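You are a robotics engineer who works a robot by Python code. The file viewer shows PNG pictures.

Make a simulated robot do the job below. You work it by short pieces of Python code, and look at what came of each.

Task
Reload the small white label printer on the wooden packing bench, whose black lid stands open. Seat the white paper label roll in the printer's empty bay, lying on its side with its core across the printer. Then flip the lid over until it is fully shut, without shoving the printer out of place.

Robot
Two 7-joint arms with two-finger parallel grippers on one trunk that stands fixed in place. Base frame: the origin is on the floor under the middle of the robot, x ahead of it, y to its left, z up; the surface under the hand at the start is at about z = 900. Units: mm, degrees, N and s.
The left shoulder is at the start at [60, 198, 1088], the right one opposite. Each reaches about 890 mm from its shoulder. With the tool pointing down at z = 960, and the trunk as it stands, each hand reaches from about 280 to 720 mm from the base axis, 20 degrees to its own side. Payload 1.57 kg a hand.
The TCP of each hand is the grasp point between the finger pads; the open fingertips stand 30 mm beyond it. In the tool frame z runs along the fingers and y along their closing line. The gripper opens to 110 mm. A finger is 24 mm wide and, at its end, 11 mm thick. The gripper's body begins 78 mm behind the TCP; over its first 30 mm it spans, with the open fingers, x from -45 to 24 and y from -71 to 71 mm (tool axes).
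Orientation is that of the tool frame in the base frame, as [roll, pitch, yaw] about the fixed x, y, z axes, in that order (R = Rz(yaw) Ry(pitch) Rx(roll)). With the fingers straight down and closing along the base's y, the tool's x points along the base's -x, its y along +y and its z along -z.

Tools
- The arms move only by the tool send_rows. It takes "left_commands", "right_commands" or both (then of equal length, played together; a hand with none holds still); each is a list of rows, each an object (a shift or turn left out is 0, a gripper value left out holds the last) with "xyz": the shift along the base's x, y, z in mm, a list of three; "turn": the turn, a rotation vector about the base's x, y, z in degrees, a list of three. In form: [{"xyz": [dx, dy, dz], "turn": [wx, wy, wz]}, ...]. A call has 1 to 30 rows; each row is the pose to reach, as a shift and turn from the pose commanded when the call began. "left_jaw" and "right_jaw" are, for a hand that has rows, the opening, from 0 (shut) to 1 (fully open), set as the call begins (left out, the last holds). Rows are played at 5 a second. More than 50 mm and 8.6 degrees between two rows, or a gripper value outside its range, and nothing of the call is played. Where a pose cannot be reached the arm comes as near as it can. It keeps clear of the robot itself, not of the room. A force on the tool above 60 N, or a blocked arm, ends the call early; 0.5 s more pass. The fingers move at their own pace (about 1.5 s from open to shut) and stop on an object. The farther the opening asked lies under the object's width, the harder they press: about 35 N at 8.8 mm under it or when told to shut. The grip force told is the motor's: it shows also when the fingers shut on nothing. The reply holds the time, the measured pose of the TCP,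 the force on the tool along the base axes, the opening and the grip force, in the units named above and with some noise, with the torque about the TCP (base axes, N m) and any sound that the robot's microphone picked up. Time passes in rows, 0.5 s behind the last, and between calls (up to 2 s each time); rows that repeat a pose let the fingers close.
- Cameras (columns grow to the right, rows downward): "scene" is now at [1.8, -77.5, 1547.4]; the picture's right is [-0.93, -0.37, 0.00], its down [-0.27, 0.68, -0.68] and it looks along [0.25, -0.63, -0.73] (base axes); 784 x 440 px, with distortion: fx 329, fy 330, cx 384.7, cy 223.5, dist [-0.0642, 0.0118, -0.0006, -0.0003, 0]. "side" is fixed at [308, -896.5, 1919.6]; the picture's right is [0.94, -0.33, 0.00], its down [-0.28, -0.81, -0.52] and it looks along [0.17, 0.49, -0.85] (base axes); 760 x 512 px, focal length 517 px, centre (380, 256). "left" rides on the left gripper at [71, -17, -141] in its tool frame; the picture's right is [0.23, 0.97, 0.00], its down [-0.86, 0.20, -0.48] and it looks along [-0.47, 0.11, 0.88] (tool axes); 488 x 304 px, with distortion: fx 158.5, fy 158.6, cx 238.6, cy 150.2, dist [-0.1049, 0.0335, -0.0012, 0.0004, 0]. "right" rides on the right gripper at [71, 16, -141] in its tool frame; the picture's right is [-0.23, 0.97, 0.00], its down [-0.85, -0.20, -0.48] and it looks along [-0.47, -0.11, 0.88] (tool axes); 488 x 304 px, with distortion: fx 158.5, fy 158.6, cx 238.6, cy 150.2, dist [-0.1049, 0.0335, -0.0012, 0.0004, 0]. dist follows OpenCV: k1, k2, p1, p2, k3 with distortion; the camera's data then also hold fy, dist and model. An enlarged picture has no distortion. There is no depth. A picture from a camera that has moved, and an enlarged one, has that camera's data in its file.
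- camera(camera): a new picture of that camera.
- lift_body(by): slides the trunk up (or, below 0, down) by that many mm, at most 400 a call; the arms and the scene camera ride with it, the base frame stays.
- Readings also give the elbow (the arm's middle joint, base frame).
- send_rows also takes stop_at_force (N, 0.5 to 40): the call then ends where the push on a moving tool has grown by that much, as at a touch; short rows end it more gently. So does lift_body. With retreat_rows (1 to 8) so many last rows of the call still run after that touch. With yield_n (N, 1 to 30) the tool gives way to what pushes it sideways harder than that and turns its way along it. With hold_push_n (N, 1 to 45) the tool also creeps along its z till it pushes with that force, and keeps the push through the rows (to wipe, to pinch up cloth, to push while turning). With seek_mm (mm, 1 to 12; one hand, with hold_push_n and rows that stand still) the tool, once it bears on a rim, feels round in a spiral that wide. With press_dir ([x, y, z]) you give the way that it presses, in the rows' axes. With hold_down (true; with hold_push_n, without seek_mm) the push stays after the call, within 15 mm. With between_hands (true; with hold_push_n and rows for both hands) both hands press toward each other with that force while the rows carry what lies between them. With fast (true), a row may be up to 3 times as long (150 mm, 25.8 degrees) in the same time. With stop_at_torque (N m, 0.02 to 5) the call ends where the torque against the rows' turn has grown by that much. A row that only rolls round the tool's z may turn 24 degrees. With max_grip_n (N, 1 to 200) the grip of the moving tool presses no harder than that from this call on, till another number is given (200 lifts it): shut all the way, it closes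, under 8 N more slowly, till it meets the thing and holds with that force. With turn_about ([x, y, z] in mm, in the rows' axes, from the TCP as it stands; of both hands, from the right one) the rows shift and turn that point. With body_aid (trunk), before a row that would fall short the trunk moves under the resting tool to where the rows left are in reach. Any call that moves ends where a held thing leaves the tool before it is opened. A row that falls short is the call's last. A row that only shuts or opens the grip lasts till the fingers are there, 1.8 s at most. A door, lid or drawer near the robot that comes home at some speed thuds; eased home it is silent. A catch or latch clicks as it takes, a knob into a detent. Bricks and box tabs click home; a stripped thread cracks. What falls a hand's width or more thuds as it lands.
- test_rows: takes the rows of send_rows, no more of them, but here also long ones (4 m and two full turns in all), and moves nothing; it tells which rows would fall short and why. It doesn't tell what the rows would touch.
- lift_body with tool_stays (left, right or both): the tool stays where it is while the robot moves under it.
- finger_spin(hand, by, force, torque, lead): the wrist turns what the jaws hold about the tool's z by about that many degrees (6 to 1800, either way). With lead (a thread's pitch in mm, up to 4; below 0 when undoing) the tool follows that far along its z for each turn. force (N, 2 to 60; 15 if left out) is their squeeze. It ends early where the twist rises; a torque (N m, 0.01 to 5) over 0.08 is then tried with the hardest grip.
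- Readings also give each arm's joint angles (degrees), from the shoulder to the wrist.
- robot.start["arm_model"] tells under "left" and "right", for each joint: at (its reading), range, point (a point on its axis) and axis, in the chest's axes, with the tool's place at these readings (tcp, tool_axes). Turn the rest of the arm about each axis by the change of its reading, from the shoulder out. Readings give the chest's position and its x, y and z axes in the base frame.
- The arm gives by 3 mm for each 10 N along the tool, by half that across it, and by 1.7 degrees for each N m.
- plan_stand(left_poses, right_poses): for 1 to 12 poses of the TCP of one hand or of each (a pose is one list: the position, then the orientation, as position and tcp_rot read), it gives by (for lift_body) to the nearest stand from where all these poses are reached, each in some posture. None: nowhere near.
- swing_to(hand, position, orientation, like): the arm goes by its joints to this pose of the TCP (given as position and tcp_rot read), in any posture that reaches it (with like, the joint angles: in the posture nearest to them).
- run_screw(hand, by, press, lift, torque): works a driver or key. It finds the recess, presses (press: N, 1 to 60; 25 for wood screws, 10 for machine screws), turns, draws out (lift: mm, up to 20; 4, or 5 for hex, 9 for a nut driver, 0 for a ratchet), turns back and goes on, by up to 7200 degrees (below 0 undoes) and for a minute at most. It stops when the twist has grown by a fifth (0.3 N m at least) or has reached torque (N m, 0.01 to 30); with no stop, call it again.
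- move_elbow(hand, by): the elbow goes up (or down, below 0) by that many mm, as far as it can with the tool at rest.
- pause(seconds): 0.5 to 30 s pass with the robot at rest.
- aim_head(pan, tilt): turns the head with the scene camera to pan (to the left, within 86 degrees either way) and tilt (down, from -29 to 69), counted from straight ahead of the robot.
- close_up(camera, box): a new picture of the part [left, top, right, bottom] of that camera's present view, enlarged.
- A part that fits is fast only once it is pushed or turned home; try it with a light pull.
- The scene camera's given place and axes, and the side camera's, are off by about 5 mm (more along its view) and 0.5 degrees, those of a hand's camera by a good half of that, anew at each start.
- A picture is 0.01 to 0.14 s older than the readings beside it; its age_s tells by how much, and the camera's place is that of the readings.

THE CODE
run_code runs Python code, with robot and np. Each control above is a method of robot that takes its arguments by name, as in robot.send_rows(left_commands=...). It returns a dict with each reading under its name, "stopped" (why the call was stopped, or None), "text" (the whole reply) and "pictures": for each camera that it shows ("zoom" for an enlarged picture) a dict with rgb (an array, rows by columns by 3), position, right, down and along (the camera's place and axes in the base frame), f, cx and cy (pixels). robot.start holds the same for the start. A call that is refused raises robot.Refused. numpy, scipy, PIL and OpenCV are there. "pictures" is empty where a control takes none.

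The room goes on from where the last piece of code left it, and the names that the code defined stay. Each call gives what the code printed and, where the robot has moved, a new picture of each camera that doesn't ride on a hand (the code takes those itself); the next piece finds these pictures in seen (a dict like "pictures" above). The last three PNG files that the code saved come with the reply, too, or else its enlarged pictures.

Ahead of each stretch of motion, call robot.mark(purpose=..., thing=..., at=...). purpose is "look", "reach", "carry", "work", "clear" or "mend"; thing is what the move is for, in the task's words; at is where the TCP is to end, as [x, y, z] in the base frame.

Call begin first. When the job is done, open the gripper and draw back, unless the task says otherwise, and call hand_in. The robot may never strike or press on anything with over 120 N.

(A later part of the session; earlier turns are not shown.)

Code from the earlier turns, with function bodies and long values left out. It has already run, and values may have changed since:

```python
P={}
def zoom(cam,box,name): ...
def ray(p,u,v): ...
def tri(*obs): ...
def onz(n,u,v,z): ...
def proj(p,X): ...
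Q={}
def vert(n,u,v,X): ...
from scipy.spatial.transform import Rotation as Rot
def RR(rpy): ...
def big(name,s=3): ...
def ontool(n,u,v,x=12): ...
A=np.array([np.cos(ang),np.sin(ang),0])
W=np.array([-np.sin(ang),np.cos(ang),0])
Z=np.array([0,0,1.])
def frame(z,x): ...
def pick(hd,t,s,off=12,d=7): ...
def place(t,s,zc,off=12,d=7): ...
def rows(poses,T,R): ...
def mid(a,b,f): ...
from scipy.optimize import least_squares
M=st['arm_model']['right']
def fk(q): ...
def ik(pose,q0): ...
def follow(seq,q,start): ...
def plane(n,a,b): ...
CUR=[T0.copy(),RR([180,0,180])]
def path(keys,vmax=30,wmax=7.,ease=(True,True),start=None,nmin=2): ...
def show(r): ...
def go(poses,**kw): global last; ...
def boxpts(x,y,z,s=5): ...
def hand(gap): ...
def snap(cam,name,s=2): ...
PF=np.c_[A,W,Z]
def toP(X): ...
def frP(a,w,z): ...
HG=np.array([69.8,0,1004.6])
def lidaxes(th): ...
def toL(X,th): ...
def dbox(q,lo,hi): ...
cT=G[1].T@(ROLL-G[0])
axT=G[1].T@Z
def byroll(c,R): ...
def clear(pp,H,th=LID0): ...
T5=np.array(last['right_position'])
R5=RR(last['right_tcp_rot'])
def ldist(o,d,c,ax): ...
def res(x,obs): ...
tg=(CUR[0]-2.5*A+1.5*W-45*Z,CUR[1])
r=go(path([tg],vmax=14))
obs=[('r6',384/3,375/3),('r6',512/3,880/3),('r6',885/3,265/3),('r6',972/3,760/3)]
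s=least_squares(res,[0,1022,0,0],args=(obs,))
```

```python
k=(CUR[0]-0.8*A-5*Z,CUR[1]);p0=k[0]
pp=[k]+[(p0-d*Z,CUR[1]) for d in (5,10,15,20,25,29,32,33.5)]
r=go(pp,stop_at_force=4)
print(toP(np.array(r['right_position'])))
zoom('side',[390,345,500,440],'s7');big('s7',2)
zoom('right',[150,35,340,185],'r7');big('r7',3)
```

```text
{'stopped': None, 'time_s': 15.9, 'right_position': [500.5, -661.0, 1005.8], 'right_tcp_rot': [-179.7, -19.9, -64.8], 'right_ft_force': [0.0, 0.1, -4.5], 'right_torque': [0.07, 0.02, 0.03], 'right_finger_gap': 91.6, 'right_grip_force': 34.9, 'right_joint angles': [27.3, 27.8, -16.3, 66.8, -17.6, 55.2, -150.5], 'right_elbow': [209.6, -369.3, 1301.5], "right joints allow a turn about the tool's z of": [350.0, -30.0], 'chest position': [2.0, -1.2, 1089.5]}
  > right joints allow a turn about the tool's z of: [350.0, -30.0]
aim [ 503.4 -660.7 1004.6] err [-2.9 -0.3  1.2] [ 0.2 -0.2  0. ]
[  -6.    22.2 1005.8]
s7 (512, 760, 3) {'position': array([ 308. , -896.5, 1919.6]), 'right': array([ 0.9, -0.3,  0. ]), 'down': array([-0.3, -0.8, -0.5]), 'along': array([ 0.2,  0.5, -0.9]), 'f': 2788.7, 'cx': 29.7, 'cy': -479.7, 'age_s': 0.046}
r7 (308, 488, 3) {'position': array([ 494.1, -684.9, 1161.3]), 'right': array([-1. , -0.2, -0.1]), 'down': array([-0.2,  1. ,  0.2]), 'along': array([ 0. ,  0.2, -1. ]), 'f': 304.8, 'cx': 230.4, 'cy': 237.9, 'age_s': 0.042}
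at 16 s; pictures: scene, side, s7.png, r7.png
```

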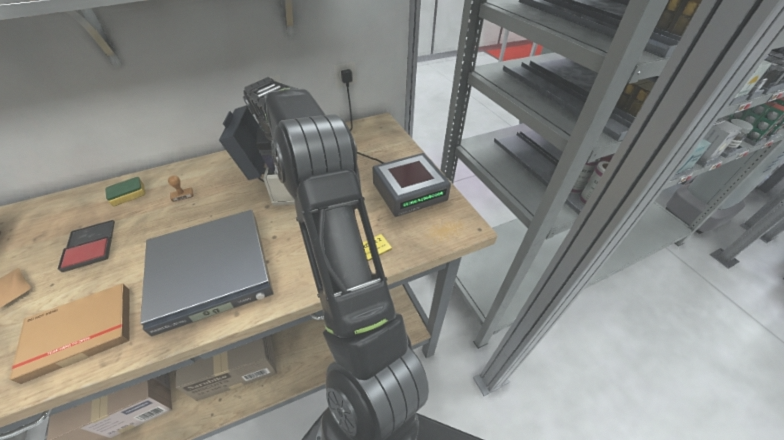

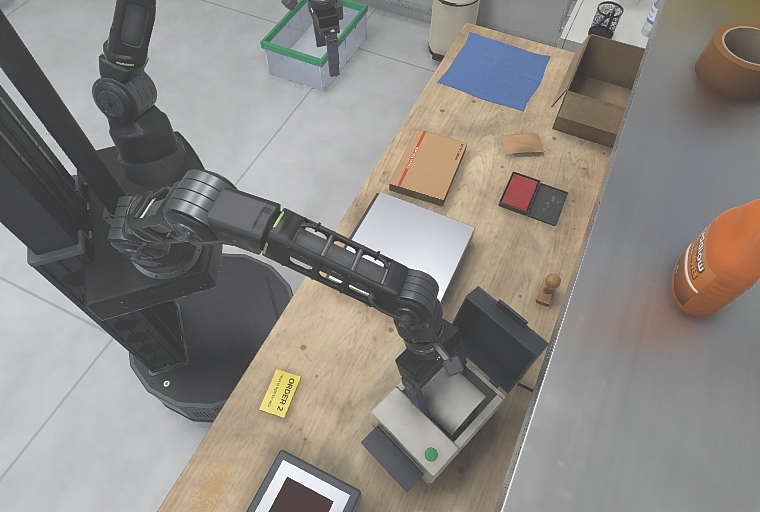

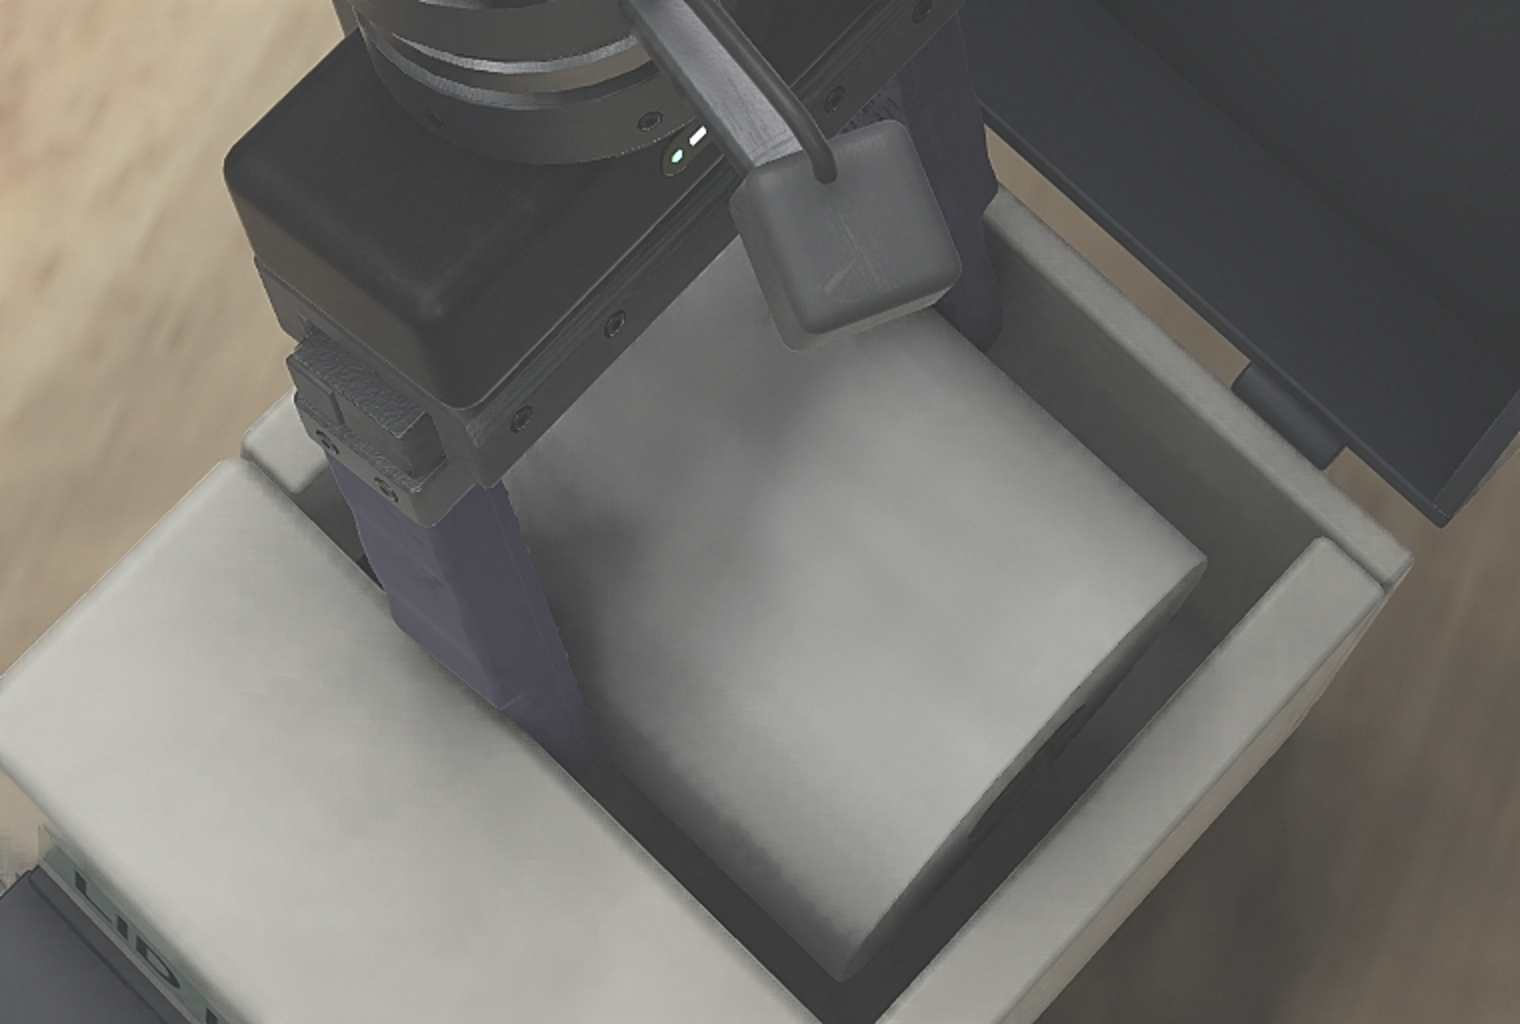

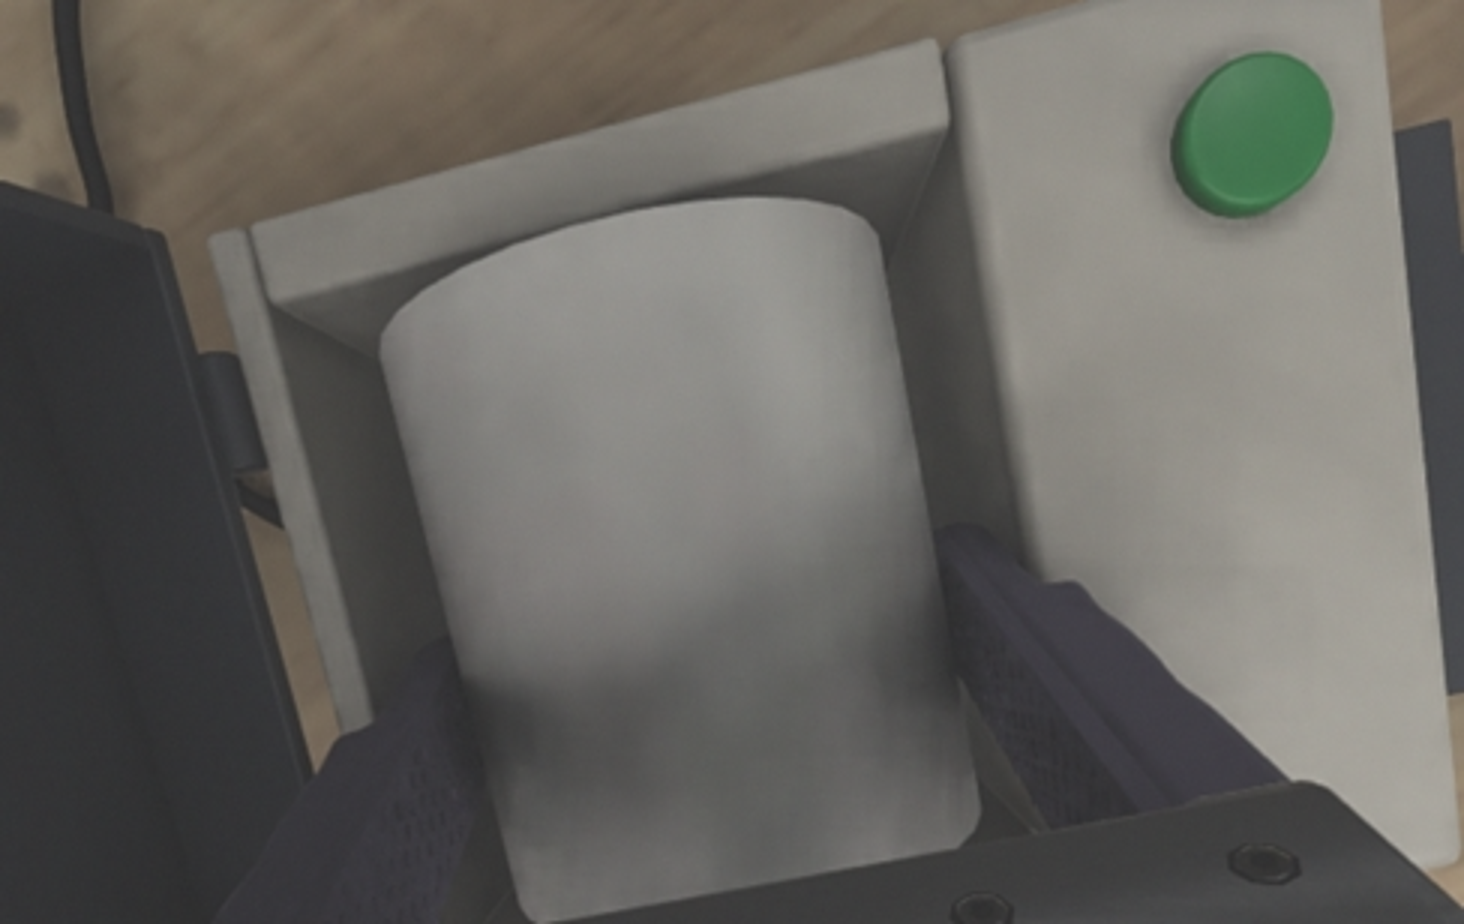

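```python
robot.mark(purpose='clear',thing='white paper label roll',at=[float(v) for v in CUR[0]])
r=go([tuple(CUR)],right_jaw=95/110)
zoom('side',[390,345,500,440],'s8');big('s8',2)
zoom('right',[150,35,340,185],'r8');big('r8',2)
```

```text
{'stopped': None, 'time_s': 16.6, 'right_position': [501.6, -659.0, 1004.7], 'right_tcp_rot': [179.8, -19.6, -64.6], 'right_ft_force': [0.2, -0.4, -2.7], 'right_mean force': [0.37, -0.17, -3.6], 'right_torque': [0.08, -0.03, 0.01], 'right_finger_gap': 94.2, 'right_grip_force': 0.1, 'right_joint angles': [27.3, 28.5, -16.3, 65.9, -17.7, 55.9, -150.5], 'right_elbow': [210.9, -368.6, 1293.6], "right joints allow a turn about the tool's z of": [350.0, -30.0], 'chest position': [2.1, -1.2, 1089.5]}
  > right joints allow a turn about the tool's z of: [350.0, -30.0]
aim [ 503.4 -660.7 1004.6] err [-1.8  1.7  0.1] [0.3 0.3 0. ]
s8 (512, 760, 3) {'position': array([ 308. , -896.5, 1919.6]), 'right': array([ 0.9, -0.3,  0. ]), 'down': array([-0.3, -0.8, -0.5]), 'along': array([ 0.2,  0.5, -0.9]), 'f': 2788.7, 'cx': 29.7, 'cy': -479.7, 'age_s': 0.064}
r8 (308, 488, 3) {'position': array([ 497.5, -685.3, 1159.1]), 'right': array([-1. , -0.2, -0.1]), 'down': array([-0.2,  1. ,  0.2]), 'along': array([ 0. ,  0.2, -1. ]), 'f': 304.8, 'cx': 230.4, 'cy': 237.9, 'age_s': 0.027}
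at 17 s; pictures: scene, side, s8.png, r8.png
```

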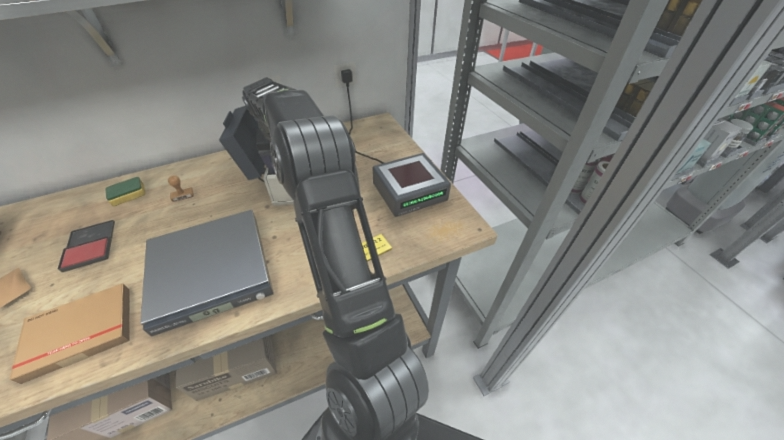

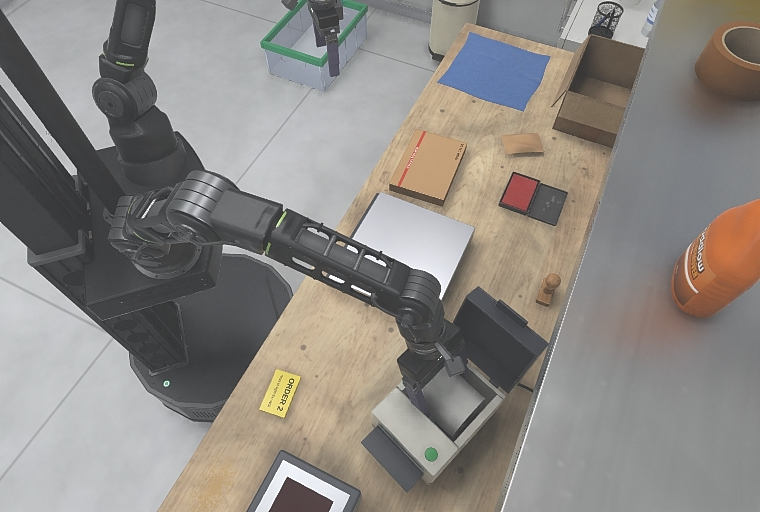

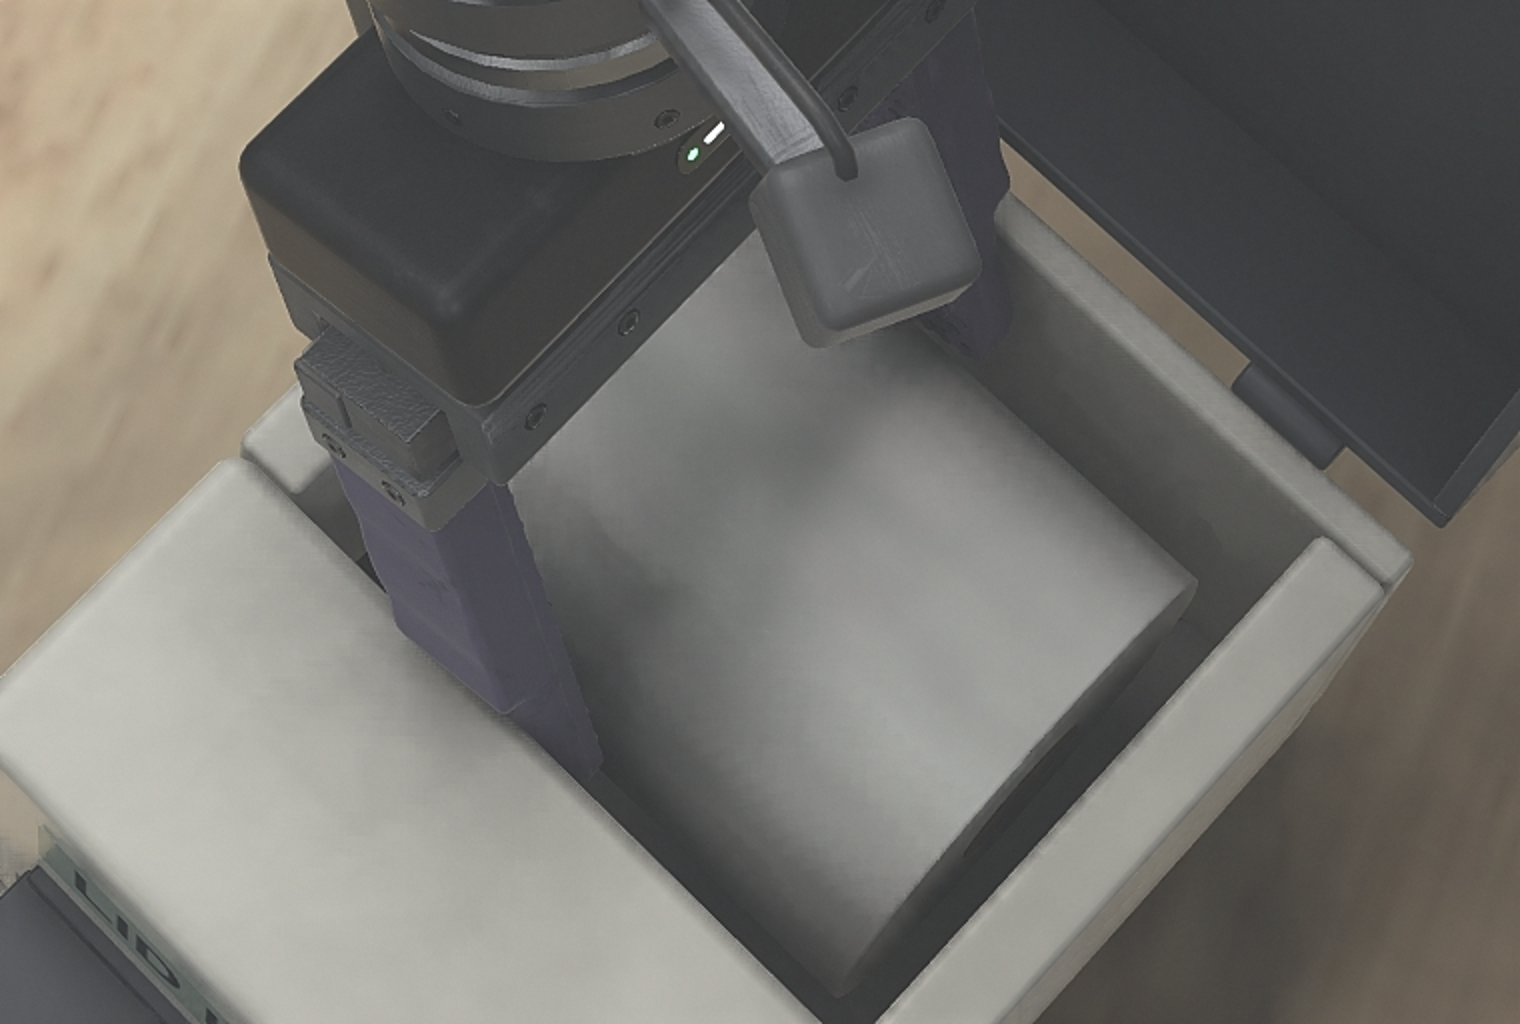

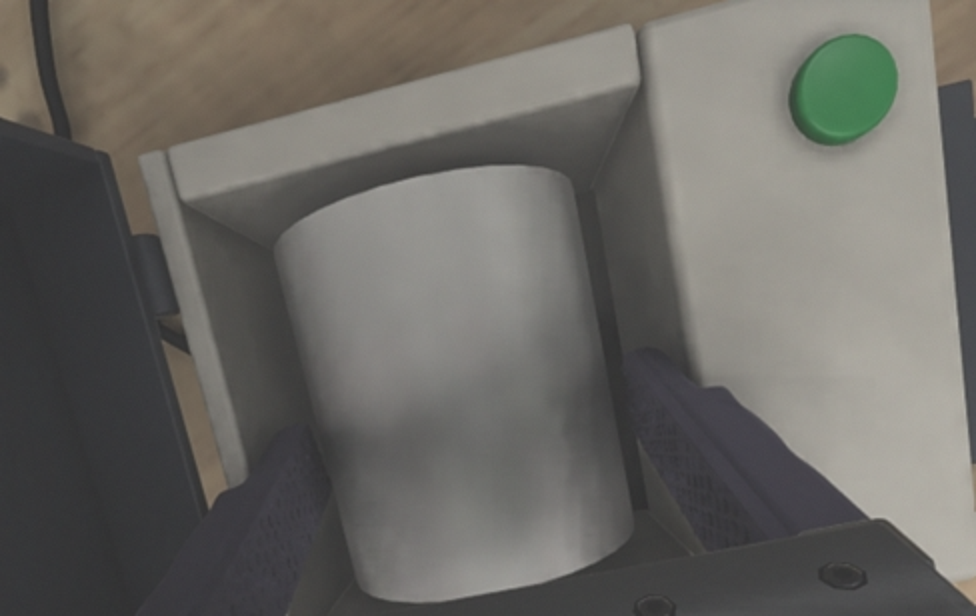

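```python
OFF=PF@np.array([-3.2,1.5,0.3])
def lidpose(th,beta,e1c=137.5,wc=0,e2c=32.5,rel=0):
    e1,e2=[PF@v for v in lidaxes(th)];b=np.radians(beta)
    f1,f2=[PF@v for v in lidaxes(th+rel)]
    z=-np.cos(b)*W-np.sin(b)*f1;x=-np.sin(b)*W+np.cos(b)*f1;R=frame(z,x)
    corner=frP(*HG)+e1c*e1+wc*W+e2c*e2+OFF
    return corner-R@np.array([-11.5,0,30]),R
UP=(CUR[0]+50*Z,CUR[1]);qn=np.array(last['right_joint angles'])
for beta in (10,20,30,40,50):
    seq=[UP,mid(UP,lidpose(104,beta),.5)]+[lidpose(th,beta) for th in np.linspace(104,-2,16)]
    print(beta,robot.test_rows(right_commands=rows(seq,*CUR))['text'])
    follow(seq[:2]+seq[2::3],qn,tuple(CUR))
```

```text
10 every row is in reach
[ 503.4 -660.7 1054.6] q [  26.5   27.8  -15.9   59.3  -17.5   63.  -151.8] err 0.0 elbow [ 211.2 -367.9 1300.6] wrist [ 467.8 -585.6 1282.9]
[ 564.4 -627.6 1100.5] q [   1.2   21.8  -28.5   82.1  -60.7   41.9 -113.4] err 0.0 elbow [ 202.8 -311.7 1340.3] wrist [ 496.6 -453.8 1256.3]
[ 625.4 -594.4 1146.5] q [ -12.    31.5  -37.8   87.9 -105.7   48.3  -71.2] err 0.0 elbow [ 245.2 -267.6 1328.2] wrist [ 532.4 -373.6 1187.4]
[ 574.9 -618.2 1161.8] q [ -11.2   19.   -38.3   99.5 -118.3   45.4  -45.7] err 0.0 elbow [ 188.5 -292.6 1355.4] wrist [ 467.9 -404.1 1203.6]
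[ 522.8 -642.9 1155.9] q [  -6.5    9.5  -38.2  109.9 -135.    43.6  -15.3] err 0.0 elbow [ 140.1 -313.5 1366. ] wrist [ 402.5 -435.  1192.9]
[ 476.2 -664.9 1129.5] q [   0.9    6.1  -39.1  117.9 -155.2   45.    21.9] err 0.0 elbow [ 119.6 -324.8 1366.3] wrist [ 345.  -462.2 1156.8]
[ 441.3 -681.4 1086.2] q [  97.9   14.    57.6  121.8 -164.    55.7   35.7] err 10.2 elbow [  77.  -389.9 1332.9] wrist [ 314.8 -474.8 1109.6]
[ 423. -690. 1032.] q [ -11.    95.   -98.2  122.2 -164.    56.6  169.4] err 6.8 elbow [ 368.3 -169.  1077.1] wrist [ 284.6 -490.3 1019.7]
20 every row is in reach
[ 503.4 -660.7 1054.6] q [  26.5   27.8  -15.9   59.3  -17.5   63.  -151.8] err 0.0 elbow [ 211.2 -367.9 1300.6] wrist [ 467.8 -585.6 1282.9]
[ 565.6 -628.8 1102.7] q [   4.4   23.6  -25.9   75.5  -50.7   46.7 -123.1] err 0.0 elbow [ 211.  -316.7 1333.1] wrist [ 507.  -466.5 1273.9]
[ 627.8 -596.9 1150.9] q [-11.   31.3 -36.7  79.5 -85.1  46.2 -91.6] err 0.0 elbow [ 245.2 -270.4 1327.4] wrist [ 548.4 -381.8 1231.5]
[ 575.8 -621.5 1166.3] q [-12.5  16.6 -39.7  94.1 -98.7  37.2 -66.1] err 0.0 elbow [ 176.2 -294.9 1360.2] wrist [ 468.9 -419.4 1248.7]
[ 522.3 -646.8 1159.8] q [  -8.4    4.7  -40.8  106.7 -124.    29.9  -29.8] err 0.0 elbow [ 114.7 -317.7 1370.4] wrist [ 389.  -457.1 1232.9]
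[ 474.5 -669.4 1132.4] q [   2.5    0.5  -40.2  116.1 -164.    29.8   24.4] err 0.8 elbow [  88.7 -327.2 1370.1] wrist [ 320.6 -489.2 1187. ]
[ 438.9 -686.2 1087.7] q [ 119.7   79.9  107.9  121.2 -164.    49.6  -38.2] err 0.2 elbow [ -59.7 -482.8 1054.5] wrist [ 270.3 -513.3 1115.5]
[ 420.3 -695.  1031.8] q [ 114.7  118.   118.7  120.3 -164.    39.5  -58.1] err 9.6 elbow [ -28.  -406.1  876. ] wrist [ 238.8 -533.7 1037.6]
30 every row is in reach
[ 503.4 -660.7 1054.6] q [  26.5   27.8  -15.9   59.3  -17.5   63.  -151.8] err 0.0 elbow [ 211.2 -367.9 1300.6] wrist [ 467.8 -585.6 1282.9]
[ 566.9 -630.4 1104.6] q [   7.8   26.2  -23.6   67.9  -42.4   52.6 -131.2] err 0.0 elbow [ 221.9 -322.8 1322.8] wrist [ 517.6 -481.  1289.8]
[ 630.4 -600.1 1154.7] q [  -6.1   33.1  -32.3   67.6  -65.3   50.6 -112.1] err 0.0 elbow [ 254.2 -280.  1316.9] wrist [ 567.  -397.3 1272.5]
[ 577.1 -625.3 1170.2] q [ -8.1  16.  -36.1  85.9 -72.3  35.4 -93.2] err 0.0 elbow [ 174.2 -302.1 1358.4] wrist [ 473.4 -441.5 1290.7]
[ 522.3 -651.2 1163.3] q [ -6.5   2.7 -40.7 100.7 -93.3  18.7 -62.2] err 0.0 elbow [ 103.9 -321.1 1370.9] wrist [ 380.2 -485.6 1270.2]
[ 473.5 -674.3 1134.9] q [ -38.3  -10.5  -79.4  111.4 -164.    15.4   13.1] err 0.1 elbow [  42.8 -357.7 1355.1] wrist [ 300.  -523.4 1213.7]
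[ 437.3 -691.4 1089. ] q [ -49.8  -57.4  -79.1  116.9 -164.    26.6  -14.4] err 0.0 elbow [ -78.4 -462.6 1175.9] wrist [ 243.7 -550.1 1129.1]
[ 418.5 -700.3 1031.7] q [ -51.5  -84.   -77.7  115.3 -164.    20.1  -23. ] err 18.8 elbow [-102.9 -457.6 1037.3] wrist [ 213.1 -573.1 1055.5]
40 every row is in reach
[ 503.4 -660.7 1054.6] q [  26.5   27.8  -15.9   59.3  -17.5   63.  -151.8] err 0.0 elbow [ 211.2 -367.9 1300.6] wrist [ 467.8 -585.6 1282.9]
[ 568.2 -632.4 1106.2] q [  11.2   29.8  -21.5   58.9  -35.3   59.6 -138. ] err 0.0 elbow [ 235.8 -330.  1308.3] wrist [ 528.6 -496.9 1304. ]
[ 633.  -604.  1157.7] q [   1.    38.4  -27.1   50.3  -48.8   60.8 -129.6] err 0.0 elbow [ 275.7 -293.5 1290.9] wrist [ 587.6 -419.5 1309.3]
[ 578.7 -629.7 1173.3] q [   1.    17.8  -28.3   74.7  -47.8   41.4 -118.2] err 0.0 elbow [ 183.5 -313.8 1349.4] wrist [ 481.5 -469.7 1328.2]
[ 522.9 -656.  1166. ] q [   7.2    3.7  -30.1   92.1  -37.3   19.1 -118.4] err 0.0 elbow [ 107.9 -326.1 1368. ] wrist [ 376.3 -519.4 1303.4]
[ 473.3 -679.5 1137. ] q [ -41.9  -14.7  -83.5  104.     1.6    1.2 -157. ] err 0.0 elbow [  28.5 -372.6 1344.2] wrist [ 286.3 -562.  1238.2]
[ 436.6 -696.9 1090.1] q [ -46.5  -48.3  -83.3  109.9   -8.2   -7.  -162.8] err 0.0 elbow [ -71.  -447.9 1219.7] wrist [ 223.7 -591.6 1141.4]
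[ 417.7 -705.8 1031.6] q [ -50.9  -84.   -81.3  109.1  -30.7   -5.  -158.1] err 0.1 elbow [-105.4 -455.7 1035.6] wrist [ 197.  -604.1 1026.3]
50 right hand would fall short: row 3, 11 (row 3: joint 6 at its end (1 is at the shoulder); short by 10.0 mm and 1.0 degrees; another posture of the arm reaches the last pose; with body_aid the robot looks for a place from which the rows are in reach)
[ 503.4 -660.7 1054.6] q [  26.5   27.8  -15.9   59.3  -17.5   63.  -151.8] err 0.0 elbow [ 211.2 -367.9 1300.6] wrist [ 467.8 -585.6 1282.9]
[ 569.5 -634.6 1107.3] q [  15.    34.8  -19.7   47.7  -29.1   67.9 -143.8] err 0.0 elbow [ 253.2 -339.2 1287. ] wrist [ 539.6 -514.3 1316.3]
[ 635.7 -608.4 1159.9] q [  12.2   54.4  -22.5   13.   -34.4   80.5 -147.3] err 3.9 elbow [ 320.5 -316.9 1208.7] wrist [ 604.  -445.5 1337.7]
[ 580.6 -634.4 1175.5] q [  10.4   23.   -21.4   59.4  -29.9   53.4 -135.8] err 0.0 elbow [ 205.8 -329.2 1329.9] wrist [ 492.8 -503.2 1360.2]
[ 524.2 -661.1 1168. ] q [  22.     7.4  -18.9   80.7   -6.9   31.9 -148. ] err 0.0 elbow [ 123.4 -337.8 1359.1] wrist [ 377.4 -557.7 1331.8]
[ 474.  -684.8 1138.5] q [ 128.    16.7   85.6   94.1   14.5   18.3 -172. ] err 0.0 elbow [  31.8 -387.7 1333.6] wrist [ 279.1 -604.2 1259.1]
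[ 436.8 -702.4 1090.8] q [ 129.    61.2  102.8  100.5  -46.2   14.6 -135.1] err 0.0 elbow [ -80.2 -467.1 1156.9] wrist [ 211.2 -636.3 1152. ]
[ 417.8 -711.4 1031.5] q [ 124.4   94.8  108.6   99.3  -45.8   17.8 -151.5] err 0.0 elbow [ -85.7 -450.7  981.9] wrist [ 182.9 -649.7 1025. ]
at 17 s; pictures: scene, side
```

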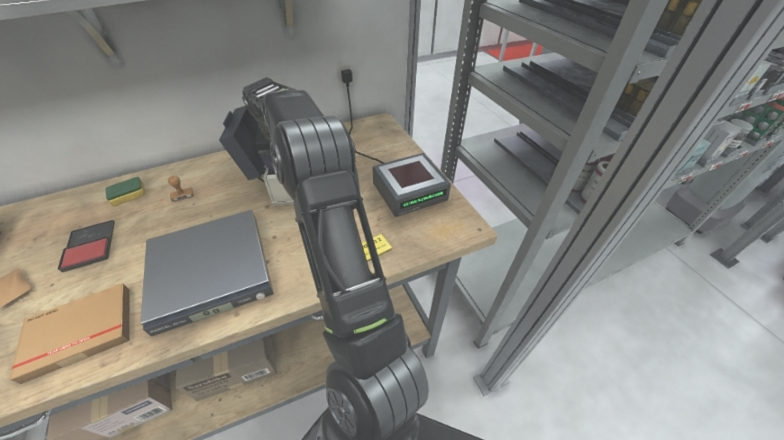

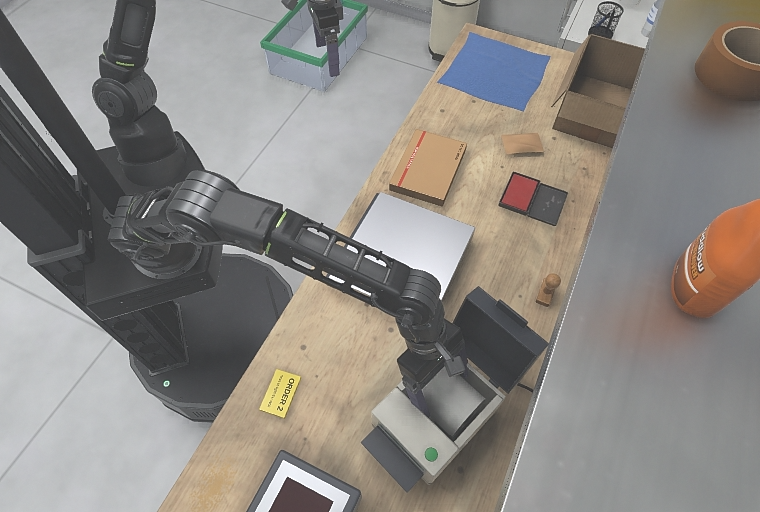

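```python
def fork(th,phi,beta,g,s=10.5,m=2.5,wc=0,roll=0):
    e1,e2=[PF@v for v in lidaxes(th)];f1,f2=[PF@v for v in lidaxes(phi)];b=np.radians(beta)
    R=frame(-np.cos(b)*W-np.sin(b)*f1,-np.sin(b)*W+np.cos(b)*f1)@Rot.from_euler('z',roll,degrees=True).as_matrix()
    tip=frP(*HG)+149*e1+29.5*e2-m*f2-s*f1+wc*W+OFF
    return tip-R@np.array([-11.5,g/2,30]),R
def swivel(q):
    p=fk(q)[2];u=p[5]-p[1];u/=np.linalg.norm(u);e=p[3]-p[1];e-=u*(e@u);up=Z-u*u[2];up/=np.linalg.norm(up)
    return np.degrees(np.arctan2(e@np.cross(u,up),e@up))
print(swivel(qn),swivel(np.array(M['at'])),swivel(np.array([44.5,5.3,-37.6,134.3,83.2,71.3,-157.1])))
def ik2(pose,q0,sw):
    def f(q):
        p,R,_=fk(q);return np.r_[p-pose[0],3*Rot.from_matrix(R@pose[1].T).as_rotvec(degrees=True),swivel(q)-sw]
    return least_squares(f,q0).x
for beta in (10,20,40,45,50,55,60,70):
    for phi in (45,55,62):
        tg=fork(0,phi,beta,35);q=qn
        for f in (.3,.6,.8,1): q=ik2(mid(UP,tg,f),q,swivel(qn))
        print(beta,phi,q)
```

```text
7.615934942615318 8.604473767465487 -0.2379274335272683
10 45 [  23.8   13.   -25.8  122.3   11.4  -53.7 -148. ]
10 55 [  21.4   13.2  -27.   121.9 -165.    52.5   20.1]
10 62 [  20.    13.4  -27.5  121.5 -162.4   52.1   11.6]
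20 45 [  20.3    8.   -33.4  120.8   -2.5  -39.2 -139.5]
20 55 [  13.1    8.1  -38.5  120.  -174.3   36.1   25.2]
20 62 [   9.5    8.4  -40.5  119.4 -167.6   34.8   13.5]
40 45 [  34.2    5.   -26.8  109.1  111.5   22.2 -260.8]
40 55 [  13.8    4.9  -43.8  107.9  106.2   12.5 -260.8]
40 62 [   4.5    5.4  -50.5  106.9   96.6    5.7 -254.9]
45 45 [  44.     5.9  -18.4  104.5   90.3   24.3 -240.7]
45 55 [  24.9    5.5  -33.9  103.3   72.6   15.8 -228. ]
45 62 [  14.7    5.9  -41.4  102.2   47.5   11.4 -206.5]
50 45 [  52.     7.5  -11.6   99.4   74.2   28.8 -225.5]
50 55 [  35.9    6.8  -24.    98.1   54.3   22.2 -210.4]
50 62 [  26.     7.1  -31.1   96.9   34.4   19.4 -193.8]
55 45 [  57.4    9.7   -7.1   93.7   62.9   34.7 -214.9]
55 55 [  44.3    8.8  -16.5   92.2   44.5   29.6 -201.1]
55 62 [  35.6    9.   -22.4   91.    28.8   27.8 -188.6]
60 45 [  60.9   12.5   -4.4   87.4   55.    41.4 -207.4]
60 55 [  50.2   11.6  -11.5   85.8   38.6   37.5 -195.4]
60 62 [  42.7   11.7  -16.2   84.4   25.7   36.3 -185.6]
70 45 [  64.5   20.    -1.9   72.4   45.1   56.2 -197.3]
70 55 [  56.8   19.1   -6.    70.5   31.9   54.1 -188.4]
70 62 [  51.2   19.2   -8.9   68.8   22.2   53.8 -181.9]
at 17 s; pictures: none, as the robot has not moved
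```

```python
GAP=17.
def sm(x): x=np.clip(x,0,1);return x*x*(3-2*x)
def tabpose(th,g=GAP,e1c=137.5,wr=9,de2=2.0,b0=28,b1=2,c1=20):
    u=(104-th)/104;beta=b0+(b1-b0)*np.clip(1-(1-min(u,1))**1.6,0,1);chi=c1*np.clip(1-(1-min(u,1))**1.6,0,1)
    e1,e2=[PF@v for v in lidaxes(th)];b=np.radians(beta);c=np.radians(chi)
    zp=-np.cos(c)*W-np.sin(c)*e2
    R=frame(np.cos(b)*zp-np.sin(b)*e1,e1)
    corner=frP(*HG)+e1c*e1+wr*W+(35.5+de2)*e2+OFF     # rear finger's leading pad corner
    return corner-R@np.array([-11.5,-g/2,30]),R
for sw in (-8,8,25):
    q=qn
    for f in (.3,.6,.8,1): q=ik2(mid(UP,tabpose(104),f),q,sw)
    for i,th in enumerate(np.linspace(104,0,11)):
        q=ik2(tabpose(th),q,sw)
        if i%2==0: print(sw,round(th),q)
H2=hand(GAP)
def chk(pose,th,H2):
    p,R=pose;o={}
    for k,v in H2.items():
        X=v@R.T+p-OFF;L=toL(X,th)
        o[k]=(round(dbox(toP(X),(-125,-74,899),(65,74,1004))),round(float(dbox(L,(0,-75,0),(133,75,40))),1),round(float(dbox(L,(133,-30,29.5),(149,30,35.5))),1),round(X[:,2].min()))
    return o
for th in (104,85,65,45,25,0): print(th,chk(tabpose(th),th,H2))
seq=[UP,mid(UP,tabpose(104),.5)]+[tabpose(th) for th in np.linspace(104,-3,20)]
print(robot.test_rows(right_commands=rows(seq,*CUR))['text'])
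```

```text
-8 104 [ -17.8   35.1  -49.4   73.3  -59.8   44.3 -109.9]
-8 83 [-31.1  27.9 -64.9  91.6 -80.   34.  -70. ]
-8 62 [-39.5  24.9 -76.8 103.1 -99.4  31.2 -30.5]
-8 42 [ -42.2   23.4  -83.8  110.9 -114.1   29.9    4.3]
-8 21 [ -38.9   22.3  -85.6  116.7 -131.6   28.1   40.9]
-8 0 [ -26.6   21.4  -79.1  121.3 -158.2   30.8   84.5]
8 104 [  -2.9   29.1  -24.1   73.3  -76.    52.7 -105.3]
8 83 [-12.   18.6 -36.5  91.6 -92.5  45.  -68.8]
8 62 [ -21.9   13.2  -50.7  103.1 -106.4   43.   -35. ]
8 42 [ -28.5   10.3  -62.2  110.9 -116.4   41.4   -4.9]
8 21 [ -25.4    8.6  -65.   116.7 -127.9   38.3   25.6]
8 0 [  -1.1    8.3  -47.3  121.3 -148.9   36.9   62.9]
25 104 [  19.1   27.7    8.7   73.3  -90.6   62.4 -104. ]
25 83 [  30.4   16.1   15.6   91.6 -103.5   56.6  -70.9]
25 62 [  49.5   10.1   29.7  103.1 -113.8   55.   -40.8]
25 42 [  75.8    7.9   50.4  110.8 -120.8   53.3  -13.6]
25 21 [  96.6    8.5   64.6  116.7 -128.6   49.2   13.1]
25 0 [ 101.1   11.3   61.5  121.3 -144.3   44.8   44.7]
104 {'f+': (140, 4.1, 9.0, 1133), 'f-': (145, 4.1, 2.0, 1126), 'body': (167, 51.9, 84.1, 1134), 'cam': (266, 134.7, 142.6, 1247), 'wrist': (220, 123.9, 156.1, 1168)}
85 {'f+': (138, 4.0, 7.0, 1142), 'f-': (144, 4.0, 1.6, 1144), 'body': (152, 48.1, 84.6, 1146), 'cam': (253, 126.9, 141.9, 1249), 'wrist': (205, 120.1, 156.7, 1169)}
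65 {'f+': (129, 4.0, 5.3, 1133), 'f-': (141, 4.0, 1.5, 1145), 'body': (127, 46.1, 85.6, 1115), 'cam': (228, 120.6, 141.8, 1218), 'wrist': (187, 117.9, 157.6, 1141)}
45 {'f+': (105, 4.0, 3.9, 1109), 'f-': (124, 4.0, 1.6, 1128), 'body': (101, 45.1, 86.7, 1082), 'cam': (192, 116.1, 142.1, 1175), 'wrist': (169, 117.1, 158.7, 1114)}
25 {'f+': (68, 4.0, 3.0, 1072), 'f-': (92, 4.0, 1.7, 1096), 'body': (78, 45.2, 87.9, 1049), 'cam': (151, 113.4, 142.7, 1122), 'wrist': (152, 117.1, 159.8, 1087)}
0 {'f+': (12, 4.0, 2.5, 1016), 'f-': (38, 4.0, 1.9, 1042), 'body': (59, 45.3, 88.6, 1004), 'cam': (105, 111.9, 143.1, 1044), 'wrist': (130, 117.5, 160.6, 1048)}
every row is in reach
at 17 s; pictures: scene, side
```

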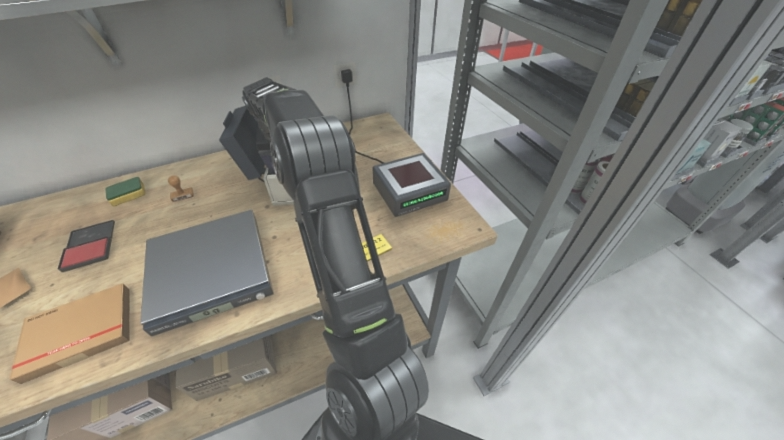

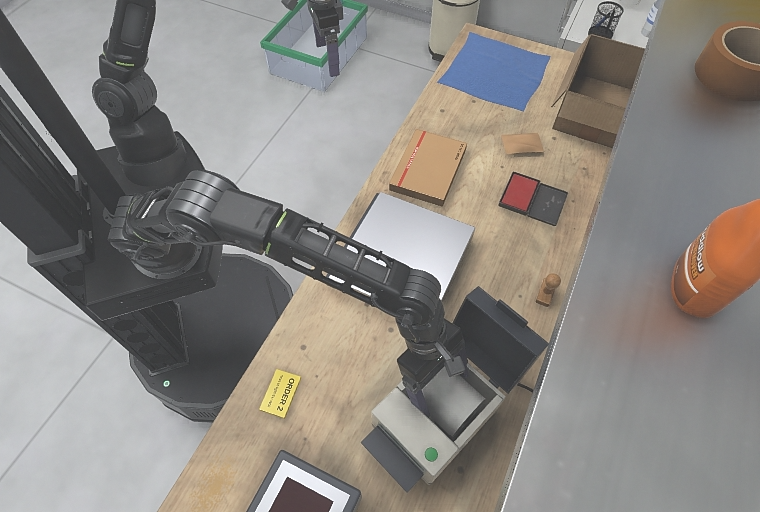

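```python
GAP=19.
def TP(th,**k): return tabpose(th,g=GAP,b1=0,c1=23,**k)
H2=hand(GAP)
t0=TP(104,de2=6);PT=(t0[0]-32*t0[1][:,2],t0[1])
UP=(CUR[0]+50*Z+6*W,CUR[1])
print(toP(UP[0]),toP(PT[0]))
ka=(frP(22,45,1125),mid(UP,PT,.33)[1]);kb=(frP(75,62,1172),mid(UP,PT,.7)[1])
pr=path([ka,kb,PT],vmax=28,wmax=6.5,start=UP)
for i,p in enumerate(pr):
    g=max(GAP,95-73*max(0,0.2*(i+1)-0.7));print(toP(p[0]),round(g),chk(p,104,hand(g)))
print(robot.test_rows(right_commands=rows([UP]+pr+[TP(th) for th in np.linspace(104,-3,16)],*CUR))['text'])
```

```text
[  -3.3   27.2 1054.6] [ 140.4   59.8 1168.7]
[  -1.1   29.1 1063. ] 95 {'f+': (27, 118.5, 175.7, 1031), 'f-': (26, 15.4, 66.2, 1030), 'body': (117, 26.2, 59.4, 1118), 'cam': (191, 106.5, 130.6, 1195), 'wrist': (188, 82.5, 110.5, 1183)}
[   3.4   33.  1079.8] 95 {'f+': (45, 118.8, 170.5, 1049), 'f-': (42, 15.3, 61.2, 1046), 'body': (130, 25.1, 58.6, 1130), 'cam': (207, 111.6, 132.8, 1211), 'wrist': (201, 92.0, 118.9, 1193)}
[  11.9   39.1 1104.5] 95 {'f+': (71, 117.6, 161.8, 1075), 'f-': (65, 13.6, 52.5, 1069), 'body': (149, 34.2, 64.0, 1146), 'cam': (230, 121.6, 139.8, 1234), 'wrist': (219, 108.7, 134.2, 1207)}
[  24.    46.  1128.3] 88 {'f+': (96, 109.3, 146.8, 1100), 'f-': (89, 11.9, 45.2, 1092), 'body': (168, 51.9, 76.7, 1161), 'cam': (251, 132.4, 149.7, 1255), 'wrist': (237, 126.3, 151.1, 1219)}
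[  40.7   53.5 1149.9] 73 {'f+': (120, 92.3, 124.7, 1124), 'f-': (112, 8.9, 40.6, 1114), 'body': (184, 71.0, 93.3, 1172), 'cam': (269, 144.0, 160.7, 1272), 'wrist': (252, 143.3, 168.2, 1226)}
[  61.7   59.8 1166.3] 58 {'f+': (137, 70.0, 100.3, 1141), 'f-': (131, 0.8, 31.4, 1131), 'body': (196, 84.9, 108.7, 1177), 'cam': (283, 154.6, 170.1, 1282), 'wrist': (261, 157.0, 181.9, 1226)}
[  85.9   62.8 1174.2] 44 {'f+': (146, 42.7, 72.5, 1150), 'f-': (144, 9.3, 19.5, 1140), 'body': (200, 90.5, 117.6, 1174), 'cam': (290, 160.6, 174.2, 1283), 'wrist': (263, 162.6, 189.4, 1218)}
[ 112.6   62.2 1173.6] 29 {'f+': (150, 18.0, 40.7, 1151), 'f-': (152, 15.8, 10.5, 1142), 'body': (197, 88.8, 118.6, 1163), 'cam': (290, 161.6, 173.4, 1274), 'wrist': (257, 160.9, 190.5, 1202)}
[ 131.1   60.7 1170.5] 19 {'f+': (153, 17.8, 18.5, 1148), 'f-': (157, 18.1, 9.0, 1141), 'body': (193, 85.6, 117.0, 1153), 'cam': (288, 160.4, 172.7, 1266), 'wrist': (251, 157.7, 189.0, 1189)}
[ 140.4   59.8 1168.7] 19 {'f+': (155, 19.1, 10.7, 1147), 'f-': (161, 19.1, 10.1, 1139), 'body': (190, 83.9, 116.1, 1148), 'cam': (287, 159.6, 172.5, 1261), 'wrist': (248, 155.9, 188.1, 1182)}
every row is in reach
at 17 s; pictures: scene, side
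```

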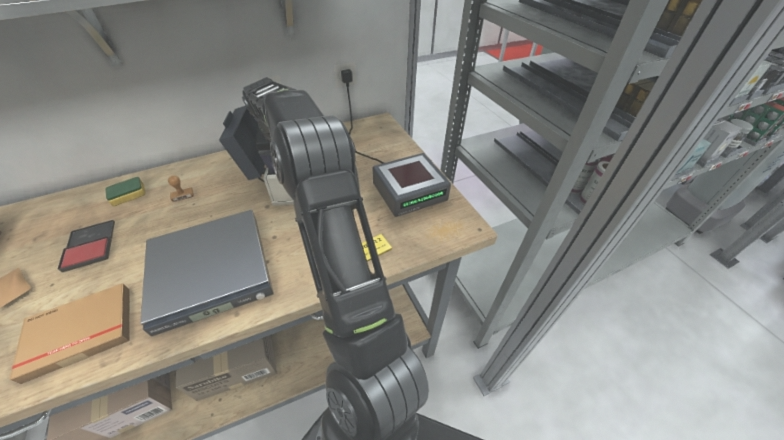

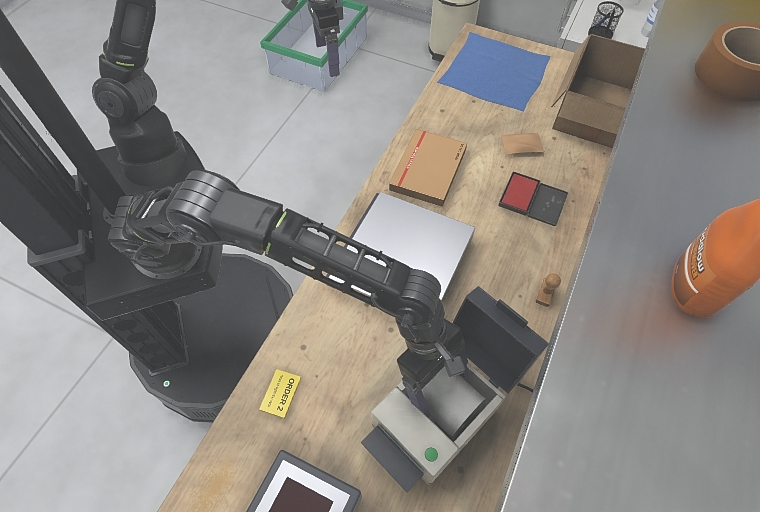

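```python
PT=(t0[0]-36*t0[1][:,2],t0[1])
ka=(frP(10,45,1135),mid(UP,PT,.33)[1]);kb=(frP(62,66,1185),mid(UP,PT,.7)[1])
pr=path([ka,kb,PT],vmax=26,wmax=6.5,start=UP)
mn=[]
for i,p in enumerate(pr):
    g=max(GAP,95-73*max(0,0.2*(i+1)-0.7));c=chk(p,104,hand(g));mn.append(min(min(v[:3]) for v in c.values()))
print(mn);assert min(mn)>10
robot.mark(purpose='clear',thing='white paper label roll',at=[float(v) for v in UP[0]])
r=go(path([UP],vmax=25))
assert not r['stopped'] and np.linalg.norm(r['right_ft_force'])<5
snap('right','r9',2)
robot.mark(purpose='reach',thing="printer's black lid",at=[float(v) for v in t0[0]])
r=go(pr,right_jaw=GAP/110)
zoom('side',[450,255,560,355],'s10');big('s10',2)
zoom('scene',[175,85,275,157],'c10');big('c10',2)
zoom('right',[180,70,300,170],'r10');big('r10',3)
```

```text
[17.0, 20.4, 24.0, 28.2, 31.6, 30.0, 24.5, 21.9, 22.3, 17.0, 13.7, 13.5]
{'stopped': None, 'time_s': 18.7, 'right_position': [499.8, -653.1, 1054.7], 'right_tcp_rot': [179.7, -19.7, -64.6], 'right_ft_force': [0.0, -0.8, -0.2], 'right_torque': [0.03, 0.03, 0.0], 'right_finger_gap': 95.3, 'right_grip_force': 0.1, 'right_joint angles': [25.5, 25.6, -15.9, 62.5, -18.6, 62.5, -150.8], 'right_elbow': [203.5, -365.1, 1309.2], "right joints allow a turn about the tool's z of": [350.0, -20.0], 'chest position': [1.8, -0.8, 1089.5]}
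  > right joints allow a turn about the tool's z of: [350.0, -20.0]
aim [ 500.8 -655.3 1054.6] err [-1.   2.2  0.1] [ 0.2  0.4 -0. ]
{'stopped': None, 'time_s': 21.7, 'right_position': [615.1, -560.6, 1172.5], 'right_tcp_rot': [152.3, -58.9, -40.7], 'right_ft_force': [-0.3, 0.4, -0.7], 'right_torque': [-0.02, -0.01, 0.08], 'right_finger_gap': 19.0, 'right_grip_force': 0.1, 'right_joint angles': [-5.4, 24.7, -20.5, 77.6, -78.6, 58.2, -103.9], 'right_elbow': [220.7, -286.8, 1337.8], "right joints allow a turn about the tool's z of": [280.0, -60.0], 'chest position': [2.9, -1.3, 1088.6]}
  > right joints allow a turn about the tool's z of: [280.0, -60.0]
aim [ 615.7 -561.  1170.5] err [-0.6  0.4  2. ] [ 0.1 -0.1 -0.2]
s10 (512, 760, 3) {'position': array([ 308. , -896.5, 1919.6]), 'right': array([ 0.9, -0.3,  0. ]), 'down': array([-0.3, -0.8, -0.5]), 'along': array([ 0.2,  0.5, -0.9]), 'f': 2649.3, 'cx': -260.0, 'cy': 5.1, 'age_s': 0.055}
c10 (443, 784, 3) {'position': array([   3.3,  -77.1, 1547.4]), 'right': array([-0.9, -0.4,  0. ]), 'down': array([-0.3,  0.7, -0.7]), 'along': array([ 0.2, -0.6, -0.7]), 'f': 1920.2, 'cx': 1348.5, 'cy': 833.8, 'age_s': 0.042}
r10 (308, 488, 3) {'position': array([ 589.2, -472.1, 1300.5]), 'right': array([-0.9, -0.3,  0. ]), 'down': array([-0.3,  0.8, -0.6]), 'along': array([ 0.2, -0.5, -0.8]), 'f': 472.6, 'cx': 239.6, 'cy': 248.0, 'age_s': 0.018}
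at 22 s; pictures: scene, side, s10.png, c10.png, r10.png
```

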